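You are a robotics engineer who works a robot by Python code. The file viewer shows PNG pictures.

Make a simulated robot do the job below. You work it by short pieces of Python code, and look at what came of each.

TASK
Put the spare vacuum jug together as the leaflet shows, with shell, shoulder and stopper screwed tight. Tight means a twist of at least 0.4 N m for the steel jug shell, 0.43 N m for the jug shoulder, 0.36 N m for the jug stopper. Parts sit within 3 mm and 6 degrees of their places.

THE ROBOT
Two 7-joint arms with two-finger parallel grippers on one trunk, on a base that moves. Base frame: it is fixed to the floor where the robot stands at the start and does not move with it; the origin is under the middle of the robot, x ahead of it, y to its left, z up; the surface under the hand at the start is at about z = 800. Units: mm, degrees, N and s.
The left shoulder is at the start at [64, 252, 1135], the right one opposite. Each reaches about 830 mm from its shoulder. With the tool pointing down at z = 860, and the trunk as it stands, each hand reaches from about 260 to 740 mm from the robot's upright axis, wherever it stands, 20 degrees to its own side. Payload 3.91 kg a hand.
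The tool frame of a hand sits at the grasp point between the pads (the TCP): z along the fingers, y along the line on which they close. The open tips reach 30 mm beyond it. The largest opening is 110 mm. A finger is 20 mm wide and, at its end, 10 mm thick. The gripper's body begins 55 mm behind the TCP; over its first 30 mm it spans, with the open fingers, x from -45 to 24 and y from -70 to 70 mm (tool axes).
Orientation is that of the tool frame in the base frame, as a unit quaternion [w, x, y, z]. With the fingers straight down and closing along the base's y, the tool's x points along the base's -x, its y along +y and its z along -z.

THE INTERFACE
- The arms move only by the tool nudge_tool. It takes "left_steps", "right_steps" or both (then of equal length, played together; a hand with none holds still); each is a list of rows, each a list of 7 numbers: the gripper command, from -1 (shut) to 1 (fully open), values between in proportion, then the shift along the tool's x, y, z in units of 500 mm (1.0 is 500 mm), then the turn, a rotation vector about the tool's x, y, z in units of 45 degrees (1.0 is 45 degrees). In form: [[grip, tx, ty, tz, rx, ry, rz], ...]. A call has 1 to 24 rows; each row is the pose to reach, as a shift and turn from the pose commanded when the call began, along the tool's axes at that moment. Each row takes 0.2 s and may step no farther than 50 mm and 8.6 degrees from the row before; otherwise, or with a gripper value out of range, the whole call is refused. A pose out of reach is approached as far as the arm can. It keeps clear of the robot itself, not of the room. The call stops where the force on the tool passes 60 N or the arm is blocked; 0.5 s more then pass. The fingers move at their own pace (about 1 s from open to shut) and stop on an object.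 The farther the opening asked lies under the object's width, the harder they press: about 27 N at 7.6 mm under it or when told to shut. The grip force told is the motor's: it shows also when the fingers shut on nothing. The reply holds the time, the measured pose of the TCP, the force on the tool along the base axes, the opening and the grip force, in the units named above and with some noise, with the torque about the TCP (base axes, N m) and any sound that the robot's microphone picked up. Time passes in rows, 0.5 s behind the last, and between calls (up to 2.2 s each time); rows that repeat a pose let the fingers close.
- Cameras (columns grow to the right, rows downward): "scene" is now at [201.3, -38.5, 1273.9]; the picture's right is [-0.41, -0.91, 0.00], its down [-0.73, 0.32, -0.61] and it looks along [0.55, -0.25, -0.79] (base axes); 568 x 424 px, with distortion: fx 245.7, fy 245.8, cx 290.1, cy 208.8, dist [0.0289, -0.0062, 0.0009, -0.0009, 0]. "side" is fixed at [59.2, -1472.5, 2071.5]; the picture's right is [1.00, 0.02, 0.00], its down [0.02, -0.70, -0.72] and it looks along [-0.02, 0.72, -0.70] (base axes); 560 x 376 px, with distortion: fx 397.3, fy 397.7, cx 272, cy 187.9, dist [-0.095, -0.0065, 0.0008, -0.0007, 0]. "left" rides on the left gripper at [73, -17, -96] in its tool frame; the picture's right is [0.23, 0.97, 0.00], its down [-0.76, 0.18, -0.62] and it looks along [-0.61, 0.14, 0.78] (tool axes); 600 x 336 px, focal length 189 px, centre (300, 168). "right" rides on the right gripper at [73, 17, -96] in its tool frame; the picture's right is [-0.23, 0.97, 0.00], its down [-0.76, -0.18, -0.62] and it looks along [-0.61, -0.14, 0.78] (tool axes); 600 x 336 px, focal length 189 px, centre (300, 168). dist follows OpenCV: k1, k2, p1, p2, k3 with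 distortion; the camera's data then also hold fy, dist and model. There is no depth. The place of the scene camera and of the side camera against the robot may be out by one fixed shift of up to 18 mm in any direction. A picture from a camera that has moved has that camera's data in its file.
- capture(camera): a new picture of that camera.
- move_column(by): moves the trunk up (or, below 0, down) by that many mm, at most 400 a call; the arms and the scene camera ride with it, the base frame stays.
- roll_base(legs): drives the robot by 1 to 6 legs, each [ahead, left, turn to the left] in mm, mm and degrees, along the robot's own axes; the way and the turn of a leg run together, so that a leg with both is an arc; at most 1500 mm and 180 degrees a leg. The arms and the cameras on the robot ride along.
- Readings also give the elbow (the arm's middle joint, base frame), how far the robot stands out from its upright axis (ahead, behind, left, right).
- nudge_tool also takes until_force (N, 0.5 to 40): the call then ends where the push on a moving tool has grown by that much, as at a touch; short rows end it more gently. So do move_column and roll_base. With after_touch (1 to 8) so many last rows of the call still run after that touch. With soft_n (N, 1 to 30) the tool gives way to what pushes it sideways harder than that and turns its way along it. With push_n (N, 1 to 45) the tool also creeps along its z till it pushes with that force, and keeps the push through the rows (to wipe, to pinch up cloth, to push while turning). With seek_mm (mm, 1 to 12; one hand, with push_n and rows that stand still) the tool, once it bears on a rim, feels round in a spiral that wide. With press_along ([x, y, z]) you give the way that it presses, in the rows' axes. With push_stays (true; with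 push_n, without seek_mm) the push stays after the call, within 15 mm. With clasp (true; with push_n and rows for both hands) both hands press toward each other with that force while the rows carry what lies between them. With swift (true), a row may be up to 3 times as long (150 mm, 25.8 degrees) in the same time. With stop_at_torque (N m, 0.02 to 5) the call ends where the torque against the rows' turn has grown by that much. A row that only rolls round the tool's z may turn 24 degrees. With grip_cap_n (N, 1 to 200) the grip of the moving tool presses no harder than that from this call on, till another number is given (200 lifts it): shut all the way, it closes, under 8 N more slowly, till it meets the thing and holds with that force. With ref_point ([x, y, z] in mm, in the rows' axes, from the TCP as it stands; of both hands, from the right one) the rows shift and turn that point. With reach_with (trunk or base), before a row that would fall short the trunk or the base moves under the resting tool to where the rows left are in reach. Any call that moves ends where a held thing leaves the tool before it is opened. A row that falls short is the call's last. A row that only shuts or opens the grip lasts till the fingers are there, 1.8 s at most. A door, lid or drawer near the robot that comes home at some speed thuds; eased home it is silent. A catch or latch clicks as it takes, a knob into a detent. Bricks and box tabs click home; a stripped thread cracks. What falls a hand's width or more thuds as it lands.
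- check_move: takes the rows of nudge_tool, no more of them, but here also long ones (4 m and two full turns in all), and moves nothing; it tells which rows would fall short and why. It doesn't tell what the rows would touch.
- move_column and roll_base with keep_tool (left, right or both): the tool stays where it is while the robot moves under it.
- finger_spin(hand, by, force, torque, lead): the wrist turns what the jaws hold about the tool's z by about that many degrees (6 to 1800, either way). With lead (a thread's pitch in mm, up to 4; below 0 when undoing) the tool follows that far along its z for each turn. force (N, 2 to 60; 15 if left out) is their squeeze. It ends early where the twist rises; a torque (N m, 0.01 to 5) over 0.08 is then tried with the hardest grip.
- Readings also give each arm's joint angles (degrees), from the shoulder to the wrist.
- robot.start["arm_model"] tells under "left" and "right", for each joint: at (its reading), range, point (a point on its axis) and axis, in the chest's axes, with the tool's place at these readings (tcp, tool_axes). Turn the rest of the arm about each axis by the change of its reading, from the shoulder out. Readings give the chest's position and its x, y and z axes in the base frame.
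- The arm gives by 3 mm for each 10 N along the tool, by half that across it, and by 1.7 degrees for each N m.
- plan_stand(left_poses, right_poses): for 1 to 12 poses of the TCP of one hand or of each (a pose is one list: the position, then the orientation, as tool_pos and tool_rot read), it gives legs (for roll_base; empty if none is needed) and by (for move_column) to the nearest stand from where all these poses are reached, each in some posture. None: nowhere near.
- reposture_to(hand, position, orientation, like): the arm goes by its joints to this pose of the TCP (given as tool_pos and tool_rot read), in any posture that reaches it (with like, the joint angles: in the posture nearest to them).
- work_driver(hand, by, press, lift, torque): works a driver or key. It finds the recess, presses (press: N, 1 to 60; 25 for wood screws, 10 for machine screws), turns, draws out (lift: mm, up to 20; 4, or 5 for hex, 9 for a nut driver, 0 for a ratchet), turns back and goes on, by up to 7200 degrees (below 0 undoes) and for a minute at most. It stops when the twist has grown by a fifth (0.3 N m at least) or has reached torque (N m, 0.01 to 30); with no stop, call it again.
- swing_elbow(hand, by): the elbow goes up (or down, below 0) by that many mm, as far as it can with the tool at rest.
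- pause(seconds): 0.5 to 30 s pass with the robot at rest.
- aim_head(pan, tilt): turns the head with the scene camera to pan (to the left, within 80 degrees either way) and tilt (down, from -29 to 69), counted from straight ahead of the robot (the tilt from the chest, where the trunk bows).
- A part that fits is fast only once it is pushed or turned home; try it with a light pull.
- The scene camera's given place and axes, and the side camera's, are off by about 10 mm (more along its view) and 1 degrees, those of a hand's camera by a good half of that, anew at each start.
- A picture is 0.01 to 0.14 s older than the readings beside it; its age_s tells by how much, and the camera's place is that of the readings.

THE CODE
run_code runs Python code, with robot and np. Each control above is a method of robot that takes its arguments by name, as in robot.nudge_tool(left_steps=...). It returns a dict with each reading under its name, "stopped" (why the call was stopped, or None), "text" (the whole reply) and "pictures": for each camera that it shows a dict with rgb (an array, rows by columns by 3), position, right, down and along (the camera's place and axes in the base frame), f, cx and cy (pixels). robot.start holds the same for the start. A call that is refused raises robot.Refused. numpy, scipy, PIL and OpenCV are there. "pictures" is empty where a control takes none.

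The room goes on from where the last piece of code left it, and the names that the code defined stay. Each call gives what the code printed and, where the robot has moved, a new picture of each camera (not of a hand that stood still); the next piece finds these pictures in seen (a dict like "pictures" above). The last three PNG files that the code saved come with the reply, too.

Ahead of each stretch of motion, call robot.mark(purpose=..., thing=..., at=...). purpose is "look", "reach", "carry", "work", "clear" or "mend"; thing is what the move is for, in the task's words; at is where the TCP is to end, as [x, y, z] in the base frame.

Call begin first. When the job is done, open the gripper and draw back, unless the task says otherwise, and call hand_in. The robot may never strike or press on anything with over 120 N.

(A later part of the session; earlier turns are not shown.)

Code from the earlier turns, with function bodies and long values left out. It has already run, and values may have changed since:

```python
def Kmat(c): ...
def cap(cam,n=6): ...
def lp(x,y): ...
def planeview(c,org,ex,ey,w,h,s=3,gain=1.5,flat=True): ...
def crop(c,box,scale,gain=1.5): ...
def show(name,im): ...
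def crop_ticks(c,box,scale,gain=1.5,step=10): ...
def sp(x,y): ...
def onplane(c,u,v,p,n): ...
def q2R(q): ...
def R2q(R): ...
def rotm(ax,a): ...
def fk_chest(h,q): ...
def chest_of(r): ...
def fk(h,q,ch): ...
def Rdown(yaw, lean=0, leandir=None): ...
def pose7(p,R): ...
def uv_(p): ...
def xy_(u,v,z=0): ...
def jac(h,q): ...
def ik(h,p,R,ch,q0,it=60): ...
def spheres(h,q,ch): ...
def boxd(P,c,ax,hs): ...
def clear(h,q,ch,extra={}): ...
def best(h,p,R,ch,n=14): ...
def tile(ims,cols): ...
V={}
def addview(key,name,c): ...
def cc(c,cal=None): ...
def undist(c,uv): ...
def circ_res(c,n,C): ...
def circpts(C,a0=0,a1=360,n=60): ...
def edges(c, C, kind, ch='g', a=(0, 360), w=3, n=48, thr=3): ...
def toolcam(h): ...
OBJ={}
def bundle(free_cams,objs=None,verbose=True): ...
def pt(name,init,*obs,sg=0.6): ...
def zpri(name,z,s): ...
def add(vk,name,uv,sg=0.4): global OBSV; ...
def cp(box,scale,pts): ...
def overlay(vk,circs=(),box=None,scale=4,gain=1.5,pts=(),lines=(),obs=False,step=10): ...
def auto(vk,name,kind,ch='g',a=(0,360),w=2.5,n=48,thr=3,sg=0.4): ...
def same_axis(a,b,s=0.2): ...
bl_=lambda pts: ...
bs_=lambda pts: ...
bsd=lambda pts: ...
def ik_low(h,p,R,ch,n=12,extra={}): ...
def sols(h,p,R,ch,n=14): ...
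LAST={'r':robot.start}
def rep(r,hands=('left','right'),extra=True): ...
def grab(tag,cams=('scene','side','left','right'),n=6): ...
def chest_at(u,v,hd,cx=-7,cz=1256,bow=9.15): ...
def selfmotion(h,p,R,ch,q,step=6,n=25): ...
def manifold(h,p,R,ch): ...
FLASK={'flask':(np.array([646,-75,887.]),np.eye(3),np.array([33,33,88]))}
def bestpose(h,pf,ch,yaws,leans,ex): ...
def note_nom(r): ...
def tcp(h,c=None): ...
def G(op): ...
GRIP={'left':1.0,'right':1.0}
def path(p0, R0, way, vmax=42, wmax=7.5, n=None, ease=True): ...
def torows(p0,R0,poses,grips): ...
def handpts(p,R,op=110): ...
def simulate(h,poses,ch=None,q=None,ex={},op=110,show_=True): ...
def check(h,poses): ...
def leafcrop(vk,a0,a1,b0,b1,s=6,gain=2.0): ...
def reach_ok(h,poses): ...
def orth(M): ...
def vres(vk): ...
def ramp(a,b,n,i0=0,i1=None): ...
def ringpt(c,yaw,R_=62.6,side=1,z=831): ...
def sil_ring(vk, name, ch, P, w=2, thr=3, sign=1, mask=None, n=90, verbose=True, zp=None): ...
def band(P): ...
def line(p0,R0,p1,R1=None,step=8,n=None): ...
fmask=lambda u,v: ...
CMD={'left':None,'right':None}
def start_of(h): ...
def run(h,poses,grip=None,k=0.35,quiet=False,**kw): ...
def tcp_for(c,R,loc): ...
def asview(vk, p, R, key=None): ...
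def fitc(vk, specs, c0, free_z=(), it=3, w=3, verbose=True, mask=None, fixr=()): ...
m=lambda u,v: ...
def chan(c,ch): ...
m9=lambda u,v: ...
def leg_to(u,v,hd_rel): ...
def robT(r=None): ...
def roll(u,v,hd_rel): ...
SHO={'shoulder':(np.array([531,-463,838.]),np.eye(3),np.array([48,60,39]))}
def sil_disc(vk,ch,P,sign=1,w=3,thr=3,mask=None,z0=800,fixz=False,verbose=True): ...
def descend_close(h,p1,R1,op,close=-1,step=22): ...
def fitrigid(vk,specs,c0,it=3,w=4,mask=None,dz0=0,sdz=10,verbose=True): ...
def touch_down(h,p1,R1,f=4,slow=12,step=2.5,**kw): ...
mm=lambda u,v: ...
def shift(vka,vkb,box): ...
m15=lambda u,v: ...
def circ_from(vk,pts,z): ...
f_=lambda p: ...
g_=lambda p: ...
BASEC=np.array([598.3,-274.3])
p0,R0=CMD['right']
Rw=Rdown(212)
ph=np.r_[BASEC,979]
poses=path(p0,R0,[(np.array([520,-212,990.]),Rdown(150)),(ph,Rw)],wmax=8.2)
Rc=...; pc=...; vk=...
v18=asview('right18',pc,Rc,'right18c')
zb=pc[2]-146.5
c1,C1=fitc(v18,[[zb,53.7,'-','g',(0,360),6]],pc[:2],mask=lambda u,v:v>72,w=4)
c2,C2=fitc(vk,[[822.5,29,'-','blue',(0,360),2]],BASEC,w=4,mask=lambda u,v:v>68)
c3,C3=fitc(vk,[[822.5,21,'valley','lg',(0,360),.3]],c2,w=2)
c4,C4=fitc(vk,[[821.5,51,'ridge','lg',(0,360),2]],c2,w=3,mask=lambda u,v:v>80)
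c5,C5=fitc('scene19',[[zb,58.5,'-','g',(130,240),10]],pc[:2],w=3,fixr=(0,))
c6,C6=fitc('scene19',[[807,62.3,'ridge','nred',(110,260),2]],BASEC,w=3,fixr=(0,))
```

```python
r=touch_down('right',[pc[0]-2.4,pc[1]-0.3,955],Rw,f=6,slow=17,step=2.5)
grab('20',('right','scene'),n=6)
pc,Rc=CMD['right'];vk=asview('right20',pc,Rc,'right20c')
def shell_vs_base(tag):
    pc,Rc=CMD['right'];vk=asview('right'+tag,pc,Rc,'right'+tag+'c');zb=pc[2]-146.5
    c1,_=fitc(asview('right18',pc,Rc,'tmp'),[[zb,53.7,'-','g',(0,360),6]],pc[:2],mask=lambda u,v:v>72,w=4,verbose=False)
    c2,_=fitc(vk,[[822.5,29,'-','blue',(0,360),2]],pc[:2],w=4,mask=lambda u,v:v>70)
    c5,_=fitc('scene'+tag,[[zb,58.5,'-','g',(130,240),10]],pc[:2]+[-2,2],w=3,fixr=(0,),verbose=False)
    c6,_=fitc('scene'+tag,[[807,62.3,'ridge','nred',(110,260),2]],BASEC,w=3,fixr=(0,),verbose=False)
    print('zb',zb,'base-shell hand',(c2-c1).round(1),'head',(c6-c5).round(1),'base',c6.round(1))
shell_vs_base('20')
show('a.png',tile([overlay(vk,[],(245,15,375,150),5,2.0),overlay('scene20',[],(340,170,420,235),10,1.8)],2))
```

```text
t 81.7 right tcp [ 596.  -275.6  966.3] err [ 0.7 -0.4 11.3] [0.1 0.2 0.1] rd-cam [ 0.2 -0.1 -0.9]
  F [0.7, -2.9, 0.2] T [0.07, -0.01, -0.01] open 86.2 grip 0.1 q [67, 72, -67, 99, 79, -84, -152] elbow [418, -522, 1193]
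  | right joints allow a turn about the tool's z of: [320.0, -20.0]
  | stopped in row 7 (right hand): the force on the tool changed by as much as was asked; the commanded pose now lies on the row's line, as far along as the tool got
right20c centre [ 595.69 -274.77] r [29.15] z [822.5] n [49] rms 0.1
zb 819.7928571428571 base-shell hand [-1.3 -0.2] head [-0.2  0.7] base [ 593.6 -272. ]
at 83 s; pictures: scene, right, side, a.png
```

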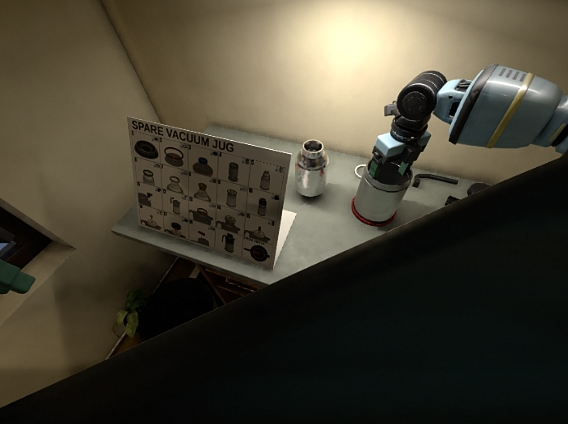

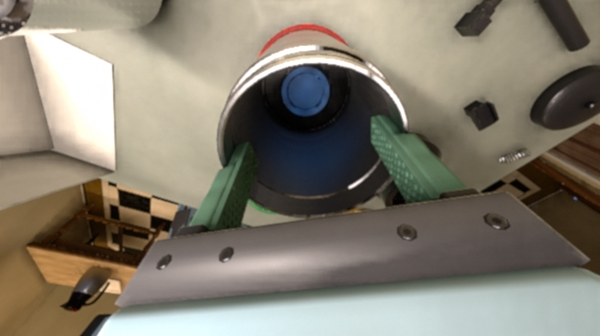

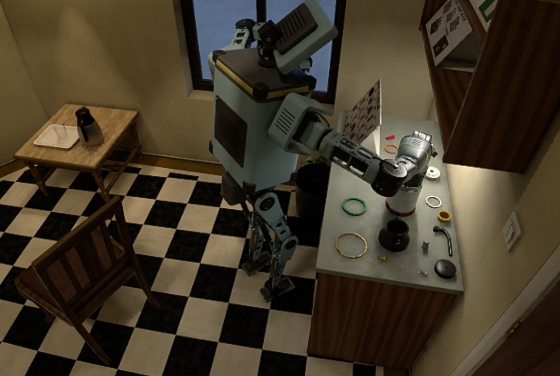

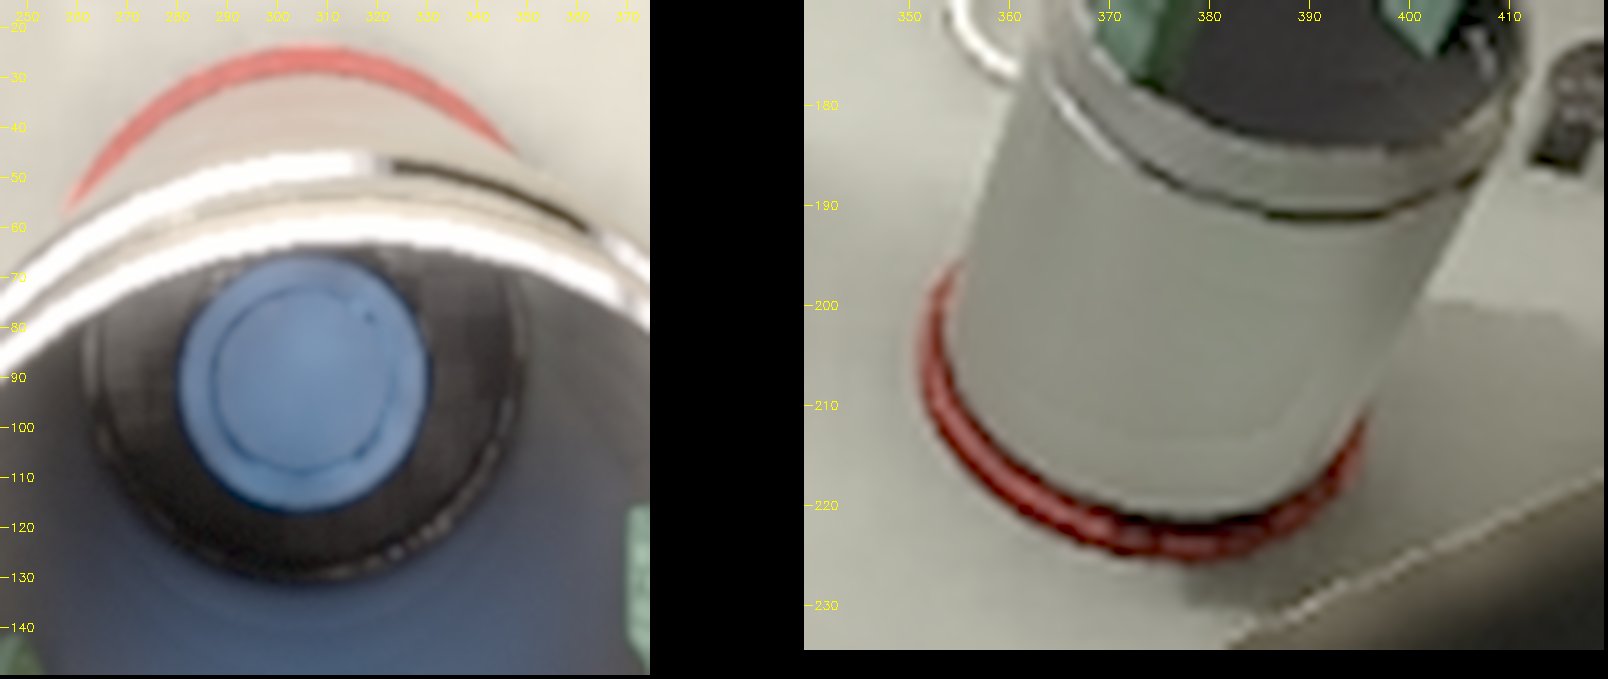

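```python
def screw(h,deg,step=15,push=15,tq=0.6,hold=0,**kw):
    n=int(np.ceil(abs(deg)/step));p0,R0=tcp(h)
    rows=[[GRIP[h],0,0,0,0,0,deg*(i+1)/n/45] for i in range(n)];rows+=[rows[-1]]*hold
    a={h+'_steps':rows}
    if push: a['push_n']=push
    if tq: a['stop_at_torque']=tq
    r=robot.nudge_tool(**a,**kw);LAST['r']=r;p,R=tcp(h)
    rd=np.array(r[h+'_tool_pos']);pm=(p+rd-[.5,.3,.3])/2;CMD[h]=(pm,orth(R+q2R(r[h+'_tool_rot'])))
    yaw=lambda R:np.degrees(np.arctan2(-R[1,0],-R[0,0]))
    print('t',r['time'],'tcp',pm.round(1),'dz',(p-p0)[2].round(1),'turned',round((yaw(R0)-yaw(R))%360,1),'yaw',round(yaw(R),1),'tilt',np.degrees(R[:2,2]).round(1))
    print('  F',r[h+'_ft_force'],'T',r[h+'_wrist_torque'],'open',r[h+'_opening'],'grip',r[h+'_grip_force'],'q',np.round(r[h+'_joint angles']).astype(int).tolist())
    known=('time','left_','right_','trunk','robot x','stands','chest','head','stops so')
    for ln in r['text'].split('\n'):
        if not ln.startswith(known): print('  |',ln)
    return r
robot.mark(purpose='work',thing='steel jug shell',at=[pc[0],pc[1],959])
r=screw('right',305,step=15,push=14,tq=0.6)
grab('21',('right','scene'),n=5)
show('a.png',tile([overlay('right21',[],(245,15,375,150),5,2.0),overlay('scene21',[],(340,170,420,235),10,1.8)],2))
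```

```text
t 88.1 tcp [ 595.  -275.4  963.2] dz -3.9 turned 305.0 yaw -92.9 tilt [-0.1 -0.2]
  F [-3.5, -1.8, 13.2] T [-0.07, 0.18, 0.1] open 86.2 grip 0.0 q [50, 68, -46, 99, 74, -90, 151]
  | right joints allow a turn about the tool's z of: [20.0, -320.0]
at 89 s; pictures: scene, right, side, a.png
```

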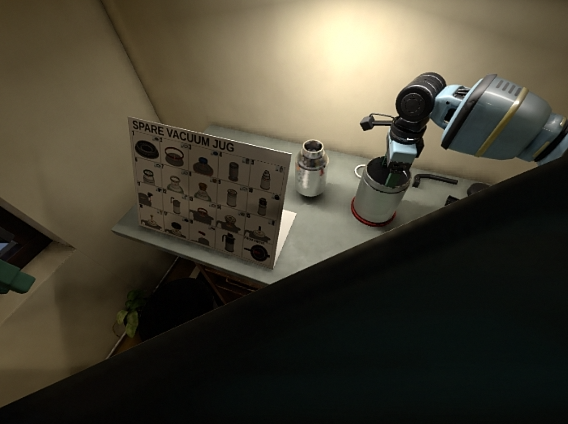

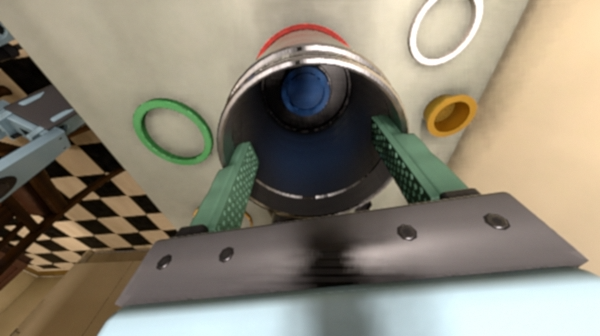

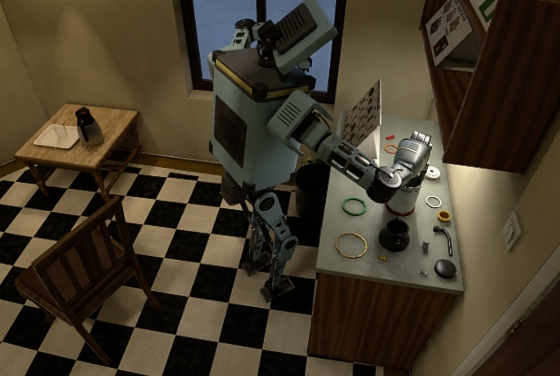

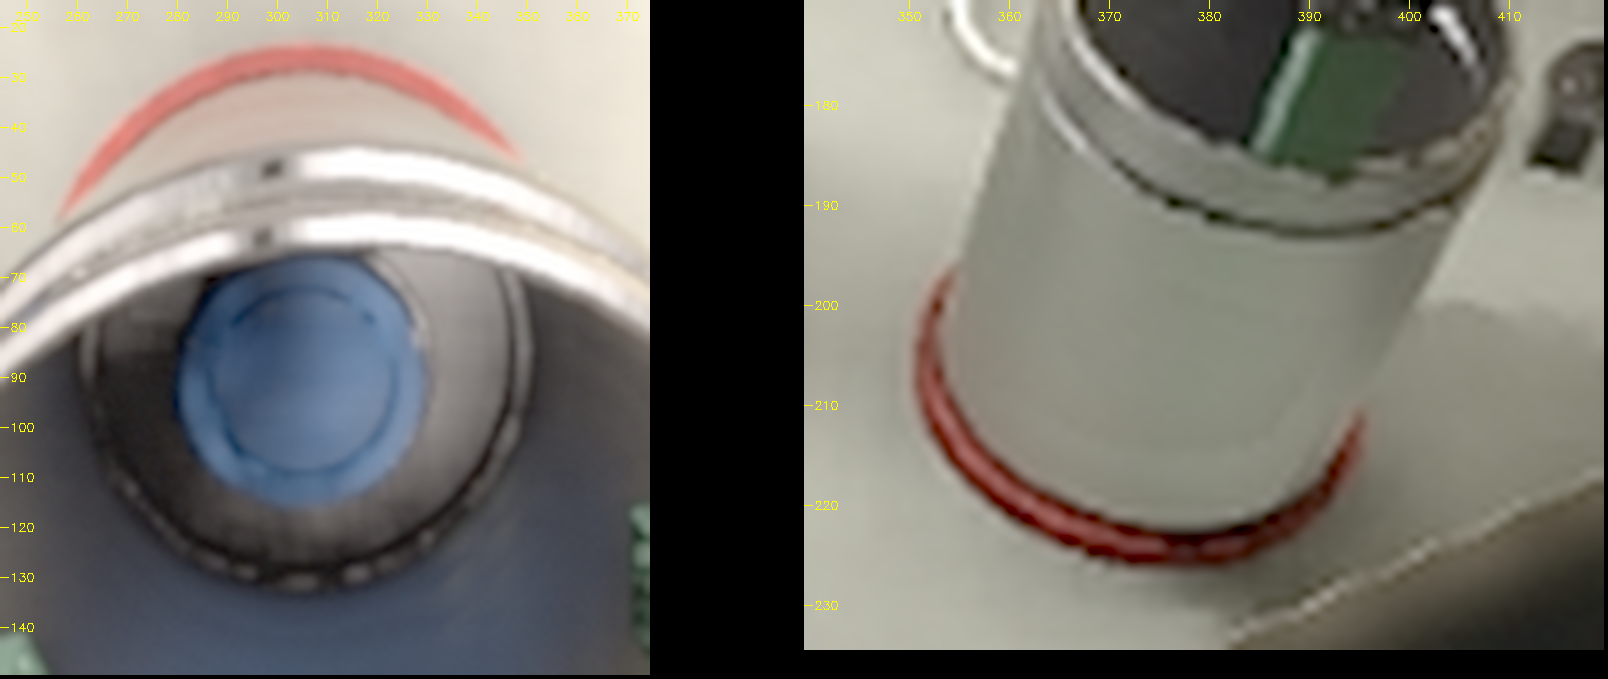

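```python
def rawrows(h,rows,**kw):
    r=robot.nudge_tool(**{h+'_steps':rows},**kw);LAST['r']=r;GRIP[h]=rows[-1][0];p,R=tcp(h)
    pm=(p+np.array(r[h+'_tool_pos'])-[.5,.3,.3])/2;CMD[h]=(pm,orth(R+q2R(r[h+'_tool_rot'])))
    print('t',r['time'],'tcp',pm.round(1),'yaw',round(np.degrees(np.arctan2(-R[1,0],-R[0,0])),1),'tilt',np.degrees(R[:2,2]).round(1),'F',r[h+'_ft_force'],'T',r[h+'_wrist_torque'],'open',r[h+'_opening'],'grip',r[h+'_grip_force'],r['stopped'])
    known=('time','left_','right_','trunk','robot x','stands','chest','head','stops so')
    for ln in r['text'].split('\n'):
        if not ln.startswith(known) and 'allow a turn' not in ln: print('  |',ln)
    return r
def windback(h,deg,g,lift=3):
    n=int(np.ceil(deg/23.5))
    return rawrows(h,[[g,0,0,-lift/500,0,0,0]]*2+[[g,0,0,-lift/500,0,0,-deg*(i+1)/n/45] for i in range(n)])
r=windback('right',310,G(72),3)
```

```text
t 95.1 tcp [ 596.5 -275.3  964.2] yaw -143.2 tilt [ 0.5 -0.4] F [2.3, -2.4, 9.9] T [-0.11, 0.06, -0.13] open 72.2 grip 0.1 None
at 95 s; pictures: scene, right, side
```

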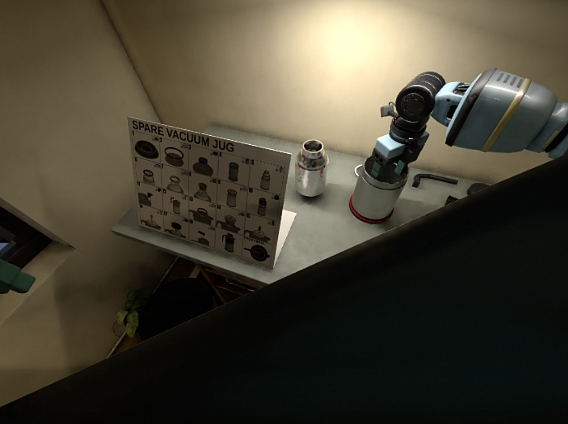

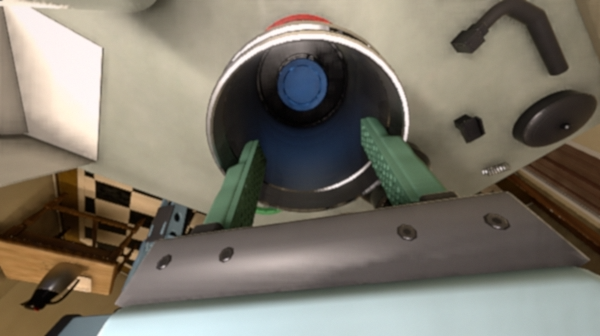

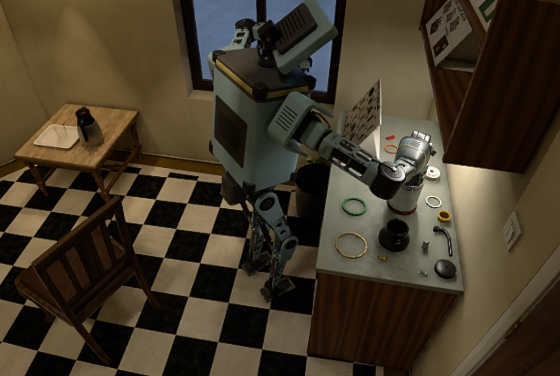

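```python
grab('22',('right','scene'),n=5)
pc,Rc=CMD['right'];vk=asview('right22',pc,Rc,'right22c')
top=fitrigid(vk,[[pc[2]-4,55.05,'ridge','g',(0,360),3]],pc[:2]+[5,5],w=8,it=4,mask=lambda u,v:v<125 or 270<u<365);print('top z',pc[2]-4+top[2])
c2,_=fitc(vk,[[822.5,29,'-','blue',(0,360),2]],top[:2],w=5)
for t in ('20','21','22'):
    c6,_=fitc('scene'+t,[[807,62.3,'ridge','nred',(110,260),2]],top[:2] if t=='22' else BASEC,w=4,fixr=(0,),verbose=False)
    x=fitrigid('scene'+t,[[945,58,'valley','g',(150,240),2]],c6,w=4,sdz=.01,verbose=False)
    c=cc(V['scene'+t]);uv=edges(c,[*x[:2],945,58],'valley','g',a=(170,230),thr=2);zs=np.arange(930,960,.1)
    print(t,c6.round(1),'ledge z',zs[np.argmin([abs(np.mean(circ_res(c,undist(c,uv),[*c6,z,58]))) for z in zs])].round(1))
show('a.png',tile([overlay(vk,[],(195,5,425,220),4,1.6),overlay('scene22',[],(340,150,420,235),10,1.8)],2))
```

```text
right22c centre [ 603.37 -268.26] dz 1.79 n [36] mean res [-0.04] rms 0.36
top z 961.9612982285611
right22c centre [ 603.44 -268.94] r [28.92] z [822.5] n [60] rms 0.16
20 [ 593.6 -272. ] ledge z 946.2
21 [ 590.8 -270.7] ledge z 944.1
22 [ 600.7 -265. ] ledge z 945.3
at 95 s; pictures: a.png
```

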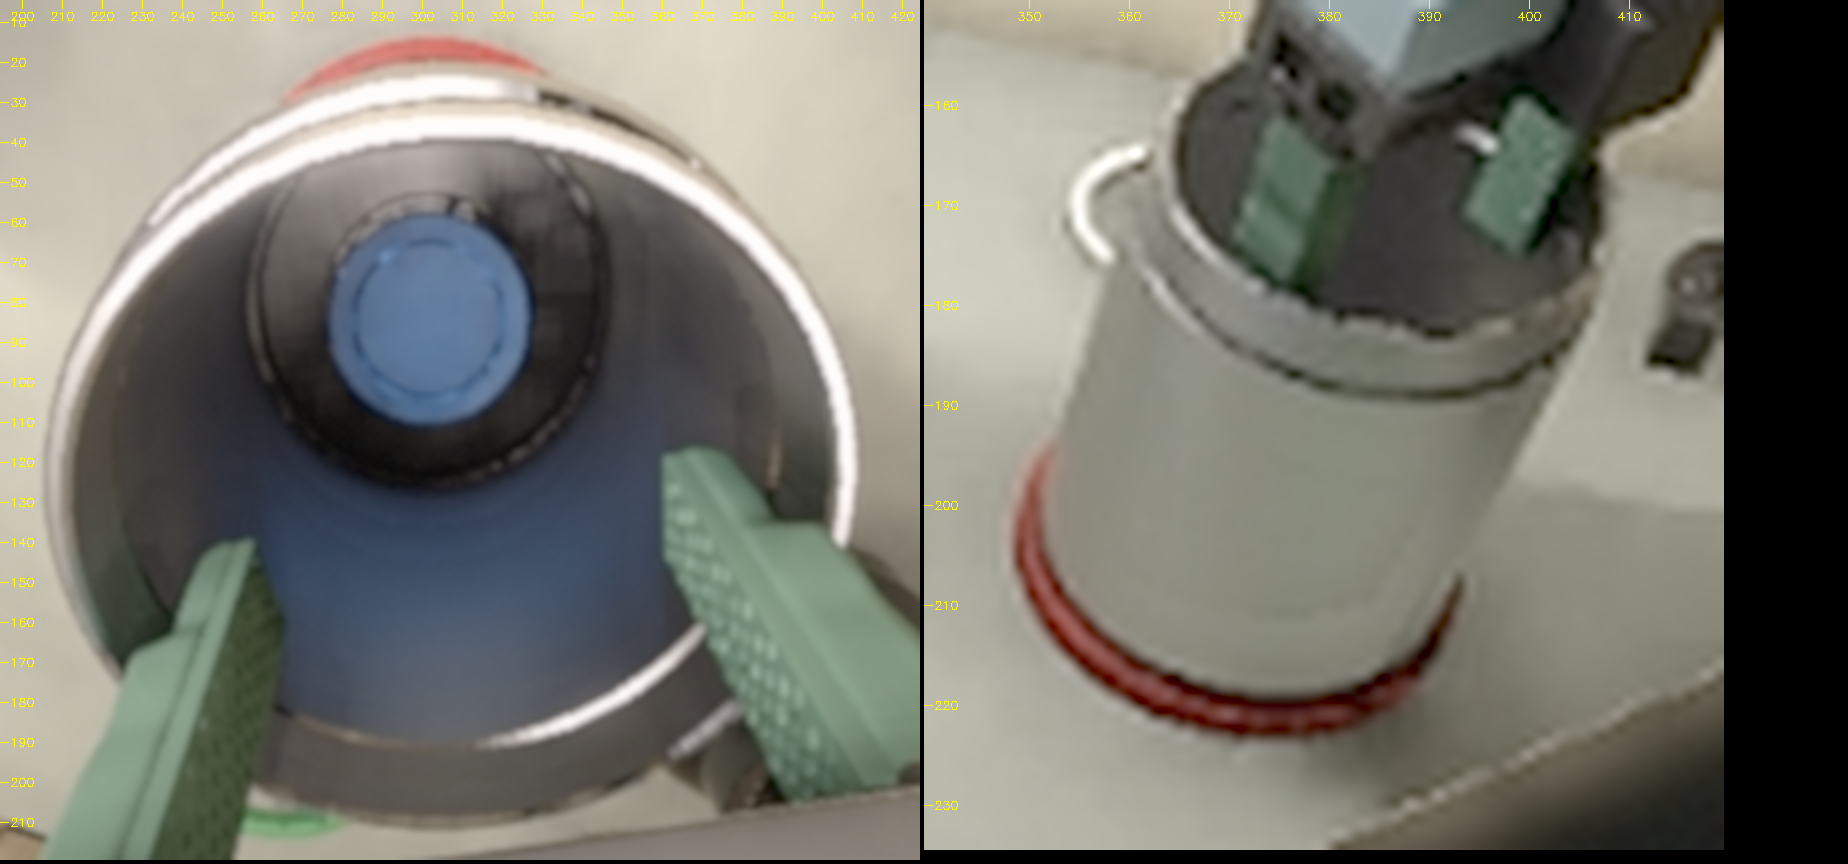

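```python
robot.mark(purpose='mend',thing='steel jug shell',at=[603.4,-268.5,968])
d=Rc.T@np.array([603.4-pc[0],-268.4-pc[1],0]);dx,dy=d[0]/500,d[1]/500
r=rawrows('right',[[G(72),0,0,-7.5/500,0,0,0],[G(72),dx*.6,dy*.6,-7.5/500,0,0,0],[G(76),dx,dy,-7.5/500,0,0,0],[G(100),dx,dy,-7.5/500,0,0,0]])
if 84<r['right_opening']<88:
    robot.mark(purpose='work',thing='steel jug shell',at=[603.4,-268.5,962])
    r=screw('right',312,step=15,push=14,tq=0.6)
    grab('23',('scene',),n=5)
def ledge(t,c0):
    c6,_=fitc('scene'+t,[[807,62.3,'ridge','nred',(110,260),2]],c0,w=4,fixr=(0,),verbose=False)
    x=fitrigid('scene'+t,[[943,58,'valley','g',(150,240),2]],c6,w=4,sdz=.01,verbose=False)
    c=cc(V['scene'+t]);uv=edges(c,[*x[:2],943,58],'valley','g',a=(170,230),thr=2);zs=np.arange(930,960,.1)
    print(t,c6.round(1),'ledge z',zs[np.argmin([abs(np.mean(circ_res(c,undist(c,uv),[*c6,z,58]))) for z in zs])].round(1))
ledge('23',[600,-265])
```

```text
t 100.7 tcp [ 601.8 -268.6  966.9] yaw -143.1 tilt [ 0.3 -0.4] F [-0.4, -0.2, -0.7] T [-0.02, -0.05, 0.01] open 86.1 grip 0.0 None
t 105.7 tcp [ 602.  -268.1  963.5] dz -2.8 turned 311.8 yaw -94.9 tilt [ 0.4 -0.2]
  F [-3.0, -1.3, 13.1] T [0.06, 0.0, 0.09] open 86.1 grip 0.1 q [42, 61, -32, 98, 67, -98, 150]
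  | right joints allow a turn about the tool's z of: [30.0, -320.0]
23 [ 598.8 -261.6] ledge z 942.9
at 106 s; pictures: scene, right, side
```

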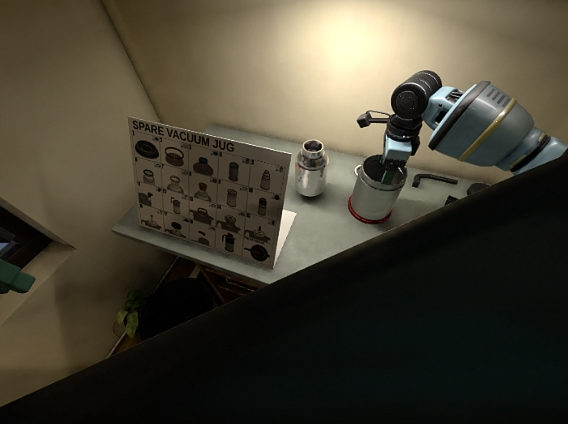

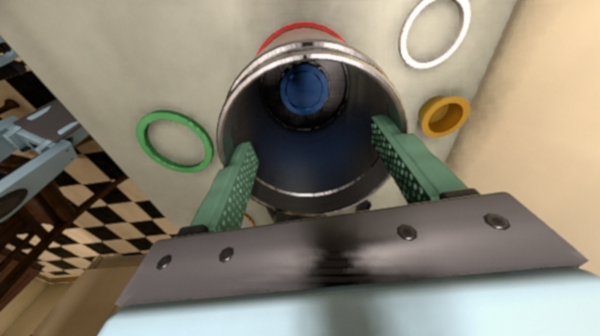

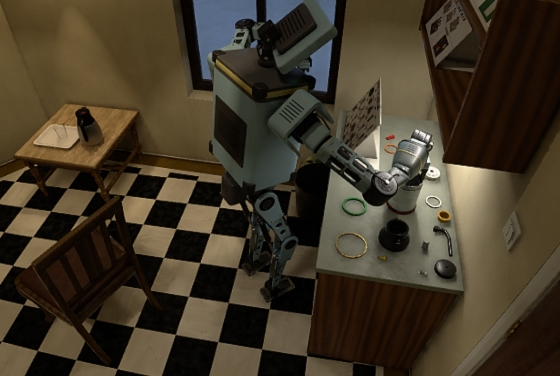

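```python
def rewind(h,deg,g_loose,g_hold,lift=10,back=3,n_close=2):
    n=int(np.ceil(deg/23.5));z=-lift/500
    rows=[[g_loose,0,0,z*.6,0,0,0],[g_loose,0,0,z,0,0,0]]+[[g_loose,0,0,z,0,0,-deg*(i+1)/n/45] for i in range(n)]
    rows+=[[g_loose,0,0,z+back/1000,0,0,-deg/45],[g_hold,0,0,z+back/500,0,0,-deg/45]]
    return rawrows(h,rows)
r=rewind('right',312,G(70),G(100),lift=10,back=3)
if 84<r['right_opening']<88 and abs(r['right_ft_force'][2])<4:
    r=screw('right',312,step=15,push=14,tq=0.6)
    grab('24',('scene',),n=5);ledge('24',[599,-263])
```

```text
t 112.4 tcp [ 601.6 -268.2  965.2] yaw -142.9 tilt [ 0.4 -0.5] F [1.5, 1.4, 3.4] T [-0.14, -0.11, 0.03] open 86.2 grip 0.1 None
t 117.5 tcp [ 602.2 -267.9  963.1] dz -1.1 turned 311.7 yaw -94.6 tilt [ 0.6 -0.1]
  F [0.5, -1.1, 11.9] T [0.0, -0.14, 0.32] open 86.2 grip 0.0 q [38, 57, -24, 98, 62, -102, 148]
  | right joints allow a turn about the tool's z of: [30.0, -320.0]
24 [ 599.1 -261.5] ledge z 941.6
at 118 s; pictures: scene, side
```

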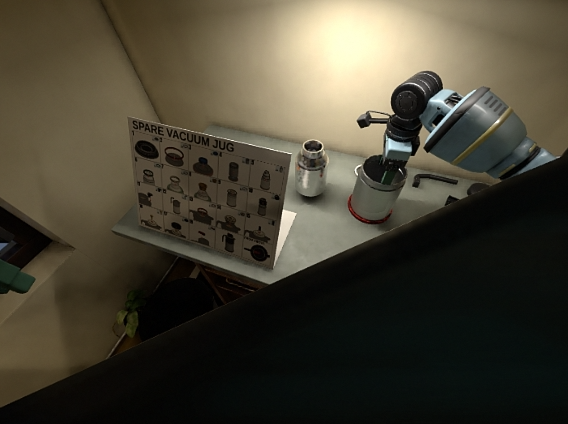

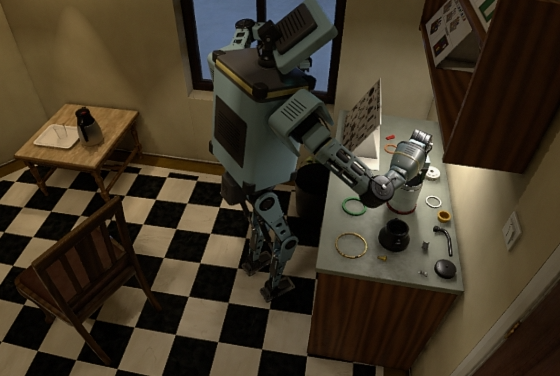

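```python
def tighten(h,deg,step,push,tq,pre=3):
    n=int(np.ceil(deg/step));p0,R0=tcp(h)
    rows=[[GRIP[h],0,0,0,0,0,0]]*pre+[[GRIP[h],0,0,0,0,0,deg*(i+1)/n/45] for i in range(n)]
    y0=np.degrees(np.arctan2(-R0[1,0],-R0[0,0]));print('from yaw',y0.round(1),'z',p0[2].round(1))
    return rawrows(h,rows,push_n=push,stop_at_torque=tq)
r=tighten('right',21,1.75,38,0.32)
```

```text
from yaw -94.7 z 963.7
t 122.7 tcp [ 604.8 -268.4  962.9] yaw -98.9 tilt [ 0.6 -0.4] F [1.3, 1.0, 2.4] T [-0.03, 0.15, 0.02] open 86.2 grip 0.0 stopped in row 7 (right hand): the torque grew by the amount asked; the commanded pose is now the measured one
  | stopped in row 7 (right hand): the torque grew by the amount asked; the commanded pose is now the measured one
at 123 s; pictures: scene, right, side
```

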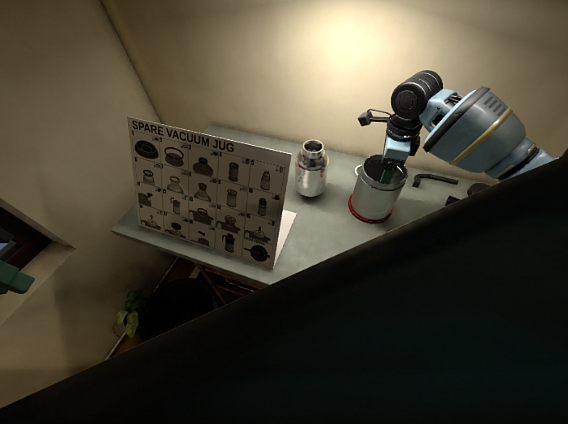

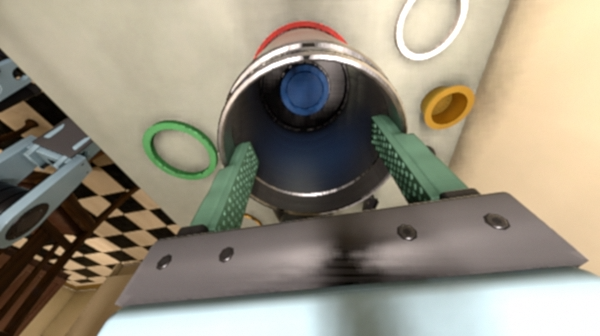

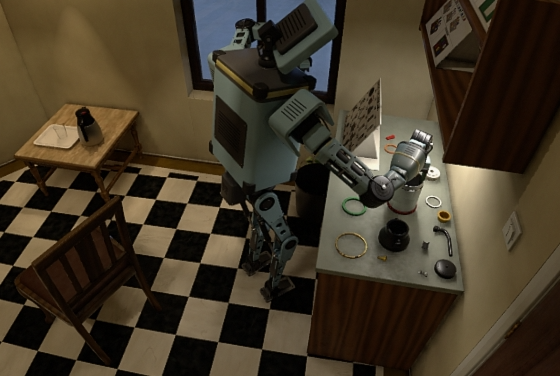

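```python
r=tighten('right',17,1.4,38,0.58)
```

```text
from yaw -99.0 z 962.3
t 128.7 tcp [ 607.1 -267.8  962.7] yaw -105.1 tilt [ 1.  -0.5] F [0.9, 0.6, 1.9] T [-0.07, 0.16, 0.1] open 86.2 grip 0.0 stopped in row 10 (right hand): the torque grew by the amount asked; the commanded pose is now the measured one
  | stopped in row 10 (right hand): the torque grew by the amount asked; the commanded pose is now the measured one
at 129 s; pictures: scene, right, side
```

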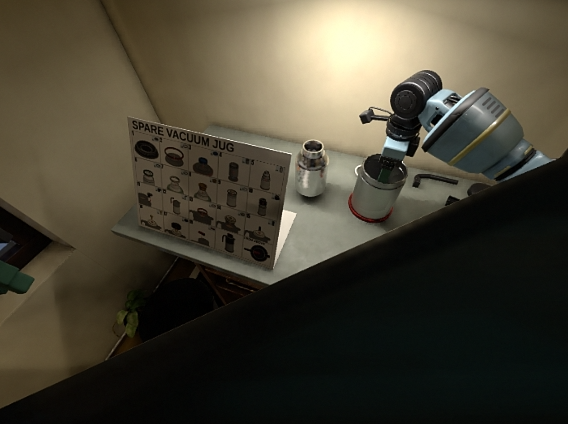

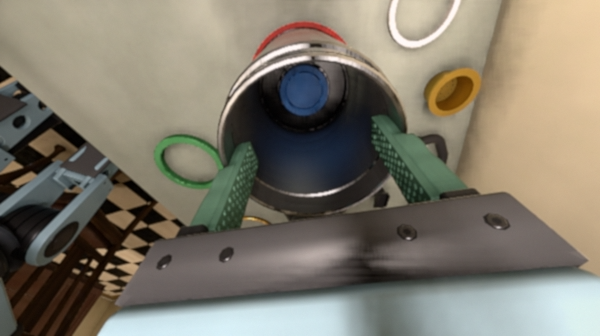

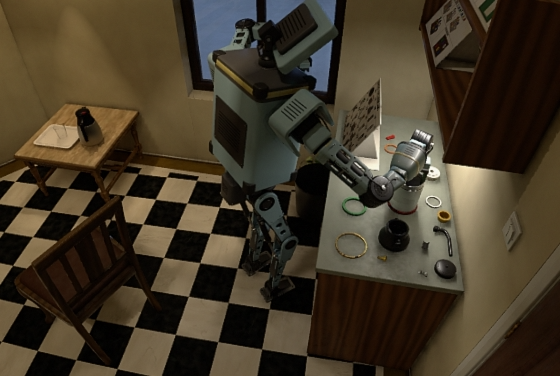

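```python
def Rz(a): return rotm([0,0,1],np.radians(a))
p0,R0=CMD['right'];SITE=xy_(222,452)[:2];print(SITE)
R1=Rz(75)@R0;z0=p0[2]
poses=path(p0,R0,[(p0+[-3,2,14],Rz(5)@R0),(np.r_[(p0[:2]+SITE)/2,z0+20],Rz(40)@R0),(np.r_[SITE,z0+8],R1)],vmax=25,wmax=8)
q=simulate('right',poses,ex={**FLASK,**SHO},op=86)
if reach_ok('right',poses):
    robot.mark(purpose='carry',thing='steel jug shell on its base',at=[*SITE,z0])
    r=run('right',poses,k=.4)
    if r['right_ft_force'][2]<-2.5:
        r=touch_down('right',np.r_[SITE,z0-4],R1,f=7,slow=10,step=2)
```

```text
[ 510.39106089 -195.18127307]
rows 11 end q [  41.   56.  -34.  116.   65. -103.  105.] elbow [ 406. -482. 1097.] {'leaflet': (75, 7), 'cabinet': (102, 2), 'wall': (143, 0), 'counter': (140, 10), 'flask': (77, 7), 'shoulder': (151, 0)}
t 133.7 right tcp [ 510.2 -195.1  967.1] err [-0.2  0.1 -3.6] [ 0.   0.1 -0.1] rd-cam [2.  0.5 1.6]
  F [0.4, 0.1, -5.2] T [-0.04, -0.02, 0.03] open 86.1 grip 0.2 q [42, 57, -37, 115, 65, -102, 106] elbow [407, -481, 1104]
  | right joints allow a turn about the tool's z of: [70.0, -280.0]
t 136.1 right tcp [ 512.1 -194.4  962.6] err [1.8 0.8 3.8] [-0.1  0.2 -0.3] rd-cam [-0.3  0.6  0.7]
  F [0.1, 0.5, 0.5] T [-0.01, 0.01, 0.0] open 86.1 grip 0.0 q [42, 57, -37, 115, 65, -101, 106] elbow [406, -486, 1101]
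  | right joints allow a turn about the tool's z of: [70.0, -280.0]
  | stopped in row 7 (right hand): the force on the tool changed by as much as was asked; the commanded pose now lies on the row's line, as far along as the tool got
at 136 s; pictures: scene, right, side
```

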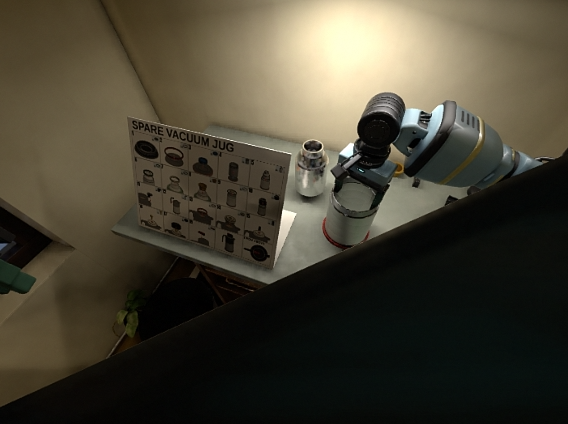

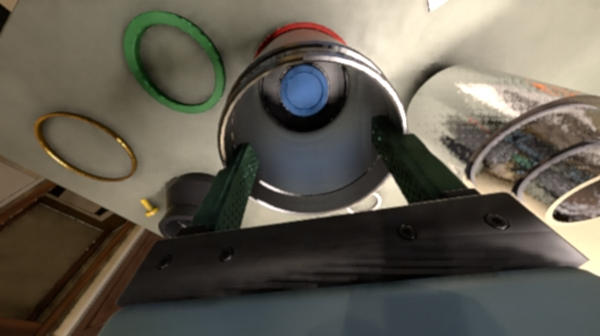

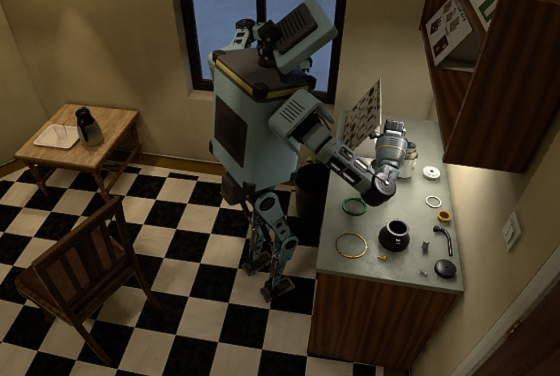

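```python
grab('25',('right','scene'),n=5)
FC=OBJ['f_top'][:2];print(OBJ['f_top'])
prof=[(800,49),(915,49),(915,42),(950,33),(950,28),(975,28),(975,24)]
cs=[[*FC,z,r_] for z,r_ in prof]
show('a.png',tile([overlay('right18',cs,(55,125,215,275),5,1.2),overlay('scene10',cs,(290,132,340,205),11,1.2)],2))
```

```text
[645.65351585 -73.79526216 974.46767676  24.20081283]
at 139 s; pictures: a.png
```

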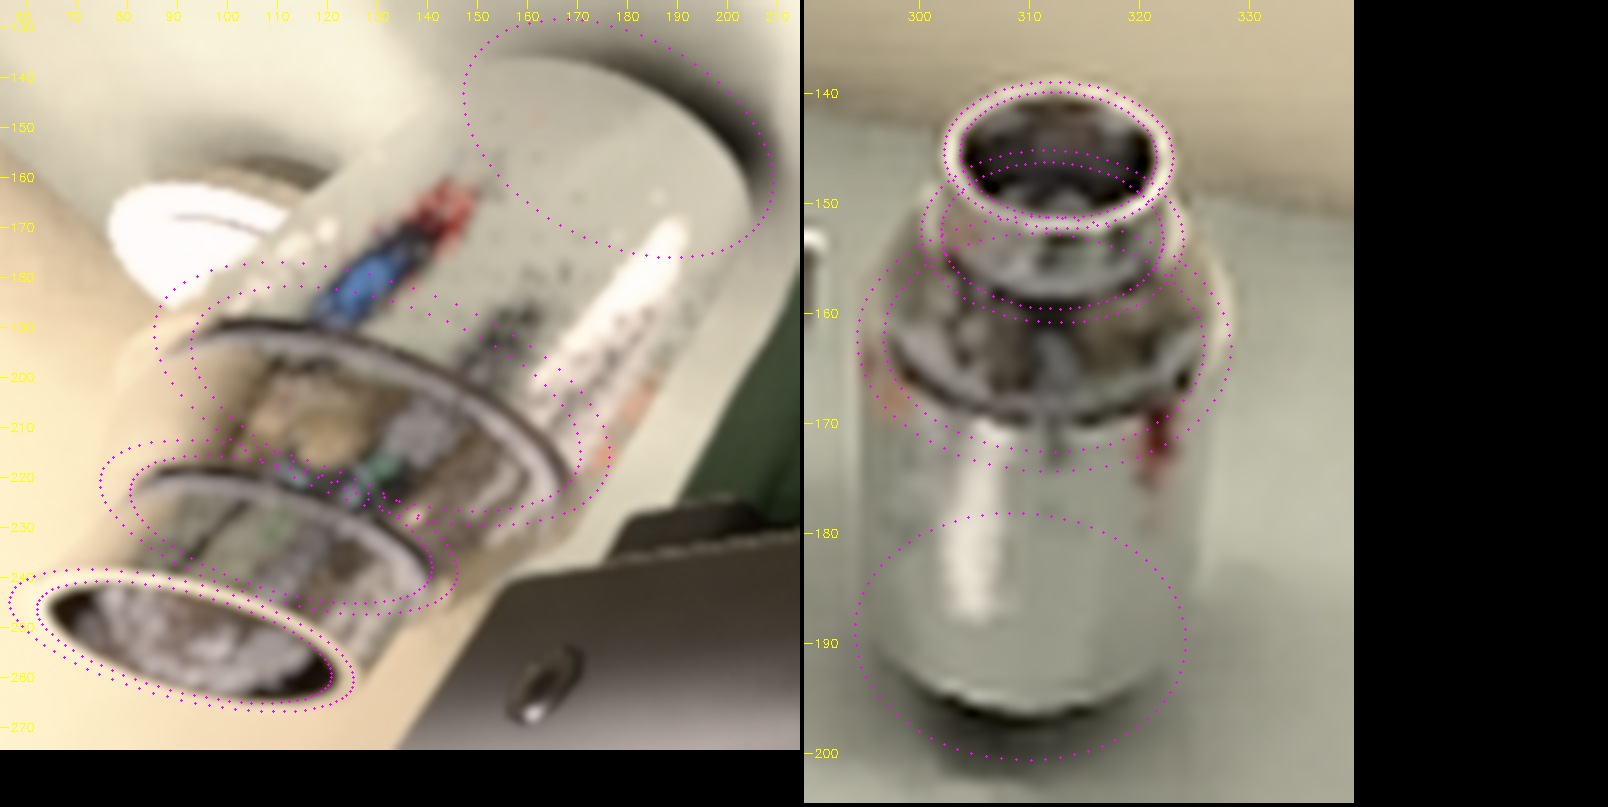

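```python
p0,R0=CMD['right'];Rf=Rdown(18,18);GP=np.array([0,0,22.])
pf=tcp_for(np.r_[FC,968],Rf,GP);ph=pf+[0,0,40]
poses=[(p0+[0,0,1],R0)]+path(p0,R0,[(p0+[0,0,30],R0),(p0+[25,22,66],Rdown(-12,5)),(ph,Rf)],vmax=36)
JB={'body':(np.r_[SITE,880],np.eye(3),np.array([50,50,78]))}
q=simulate('right',poses[2:],ex={**FLASK,**JB},op=76)
# later lift and carry
pin_=tcp_for(np.r_[SITE,968+172],Rf,GP)
P2=path(pf,Rf,[(pf+[-8,-4,35],Rf),(tcp_for(xy_(292,566,968+150),Rf,GP),Rf),(tcp_for(xy_(262,520,968+178),Rf,GP),Rf),(pin_,Rf)])
q=simulate('right',P2,q=q,op=55)
simulate('right',line(pin_,Rf,pin_-[0,0,152],step=30),q=q,op=55,ex=JB)
if reach_ok('right',poses):
    robot.mark(purpose='reach',thing='glass flask',at=pf.tolist())
    r=run('right',poses,G(74),k=.5)
    grab('26',('right','scene'),n=6)
    pc,Rc=CMD['right'];vk=asview('right26',pc,Rc,'right26c')
    x=fitrigid(vk,[[975,23.7,'+','g',(0,360),5],[975,27.7,'-','g',(120,300),3]],FC,w=4)
    show('a.png',overlay(vk,[[*x[:2],z+x[2],r_] for z,r_ in [(975,23.7),(975,27.7),(955,33),(927,49)]],(220,20,400,190),5,1.1))
```

```text
rows 9 end q [ 67.  41. -50.  90.  51. -96.  50.] elbow [ 460. -366. 1133.] {'leaflet': (38, 8), 'cabinet': (72, 8), 'wall': (169, 8), 'counter': (175, 0), 'flask': (22, 7), 'body': (17, 0)}
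rows 9 end q [  70.   64.  -39.  129.   78. -112.   69.] elbow [ 440. -489. 1198.] {'leaflet': (38, 0), 'cabinet': (31, 3), 'wall': (173, 0), 'counter': (180, 0)}
rows 6 end q [ 50.  68. -48. 130.  58. -91.  69.] elbow [ 410. -520. 1159.] {'leaflet': (84, 5), 'cabinet': (81, 0), 'wall': (278, 0), 'counter': (177, 5), 'body': (19, 5)}
t 144.3 right tcp [ 640.6  -73.6 1028. ] err [ 1.4  2.3 -1. ] [-0.1  0.4 -0.2] rd-cam [-0.8 -1.5  0.4]
  F [-0.4, -0.2, -0.6] T [0.0, 0.0, 0.0] open 74.2 grip 0.1 q [72, 43, -56, 89, 55, -93, 52] elbow [466, -373, 1149]
  | right joints allow a turn about the tool's z of: [180.0, -230.0]
right26c centre [640.57 -74.79] dz 5.83 n [38, 21] mean res [-0.32, 0.41] rms 0.68
at 144 s; pictures: scene, right, side, a.png
```

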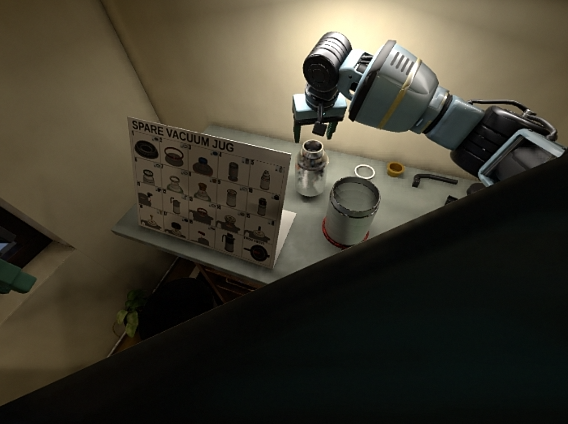

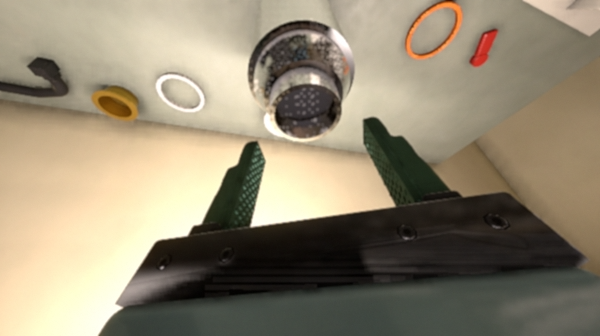

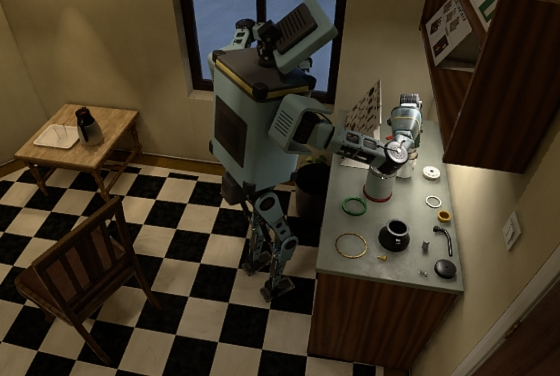

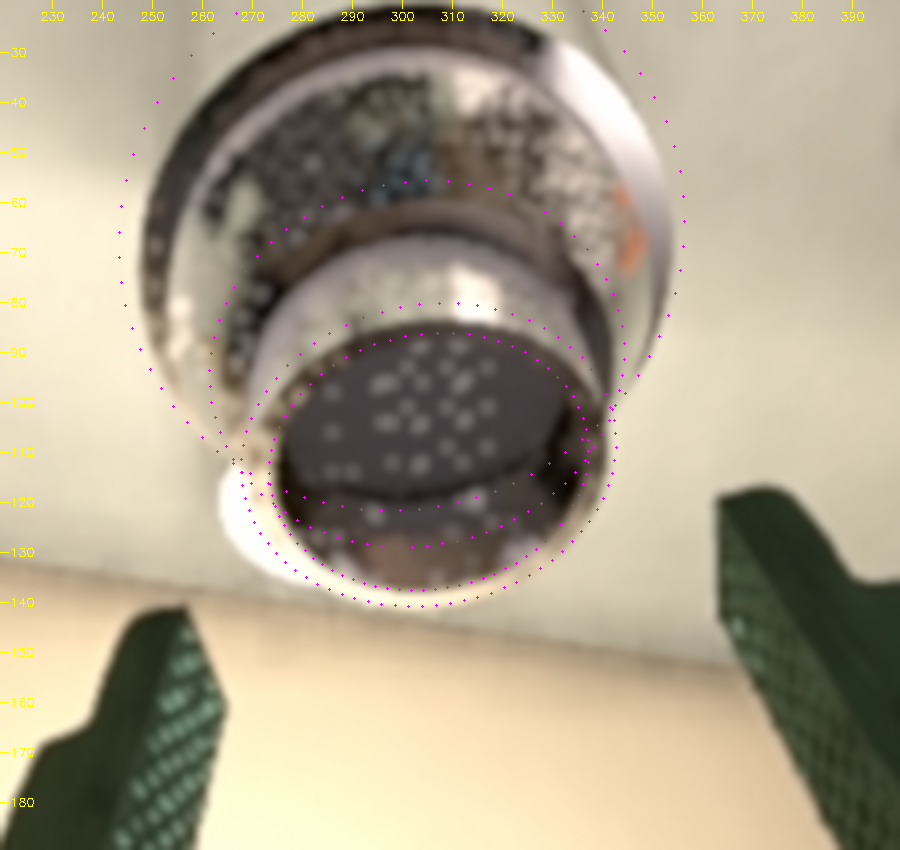

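```python
f_=lambda p:cp((220,20),5,p)
pts=f_([(440,319),(350,340),(530,343),(612,450),(560,555),(420,606),(310,575),(280,400)])
for z in (973,975,977,979): print(z,circ_from(vk,pts,z),circ_from(vk,f_([(420,5),(250,60),(142,270),(672,210),(600,70),(165,370)]),z-48))
for z in (973,975,977,979): fitc('scene26',[[z,26,'ridge','g',(0,360),2]],FC,w=2)
show('a.png',overlay('right26',[],(395,0,510,80),7,1.2))
```

```text
973 [ 6.4834e+02 -7.2430e+01  2.8490e+01  3.3000e-01] [ 6.4854e+02 -7.2030e+01  4.9260e+01  1.8000e-01]
975 [ 6.4666e+02 -7.2850e+01  2.8010e+01  3.2000e-01] [ 6.4734e+02 -7.2330e+01  4.8680e+01  1.8000e-01]
977 [ 6.4498e+02 -7.3260e+01  2.7540e+01  3.2000e-01] [ 6.4614e+02 -7.2630e+01  4.8090e+01  1.8000e-01]
979 [ 6.4329e+02 -7.3680e+01  2.7060e+01  3.1000e-01] [ 6.4493e+02 -7.2930e+01  4.7500e+01  1.8000e-01]
scene26 centre [647.72 -73.7 ] r [26.42] z [973.] n [60] rms 0.1
scene26 centre [645.22 -73.81] r [26.31] z [975.] n [60] rms 0.1
scene26 centre [642.67 -73.95] r [26.19] z [977.] n [60] rms 0.11
scene26 centre [640.15 -74.09] r [26.07] z [979.] n [60] rms 0.1
at 144 s; pictures: a.png
```

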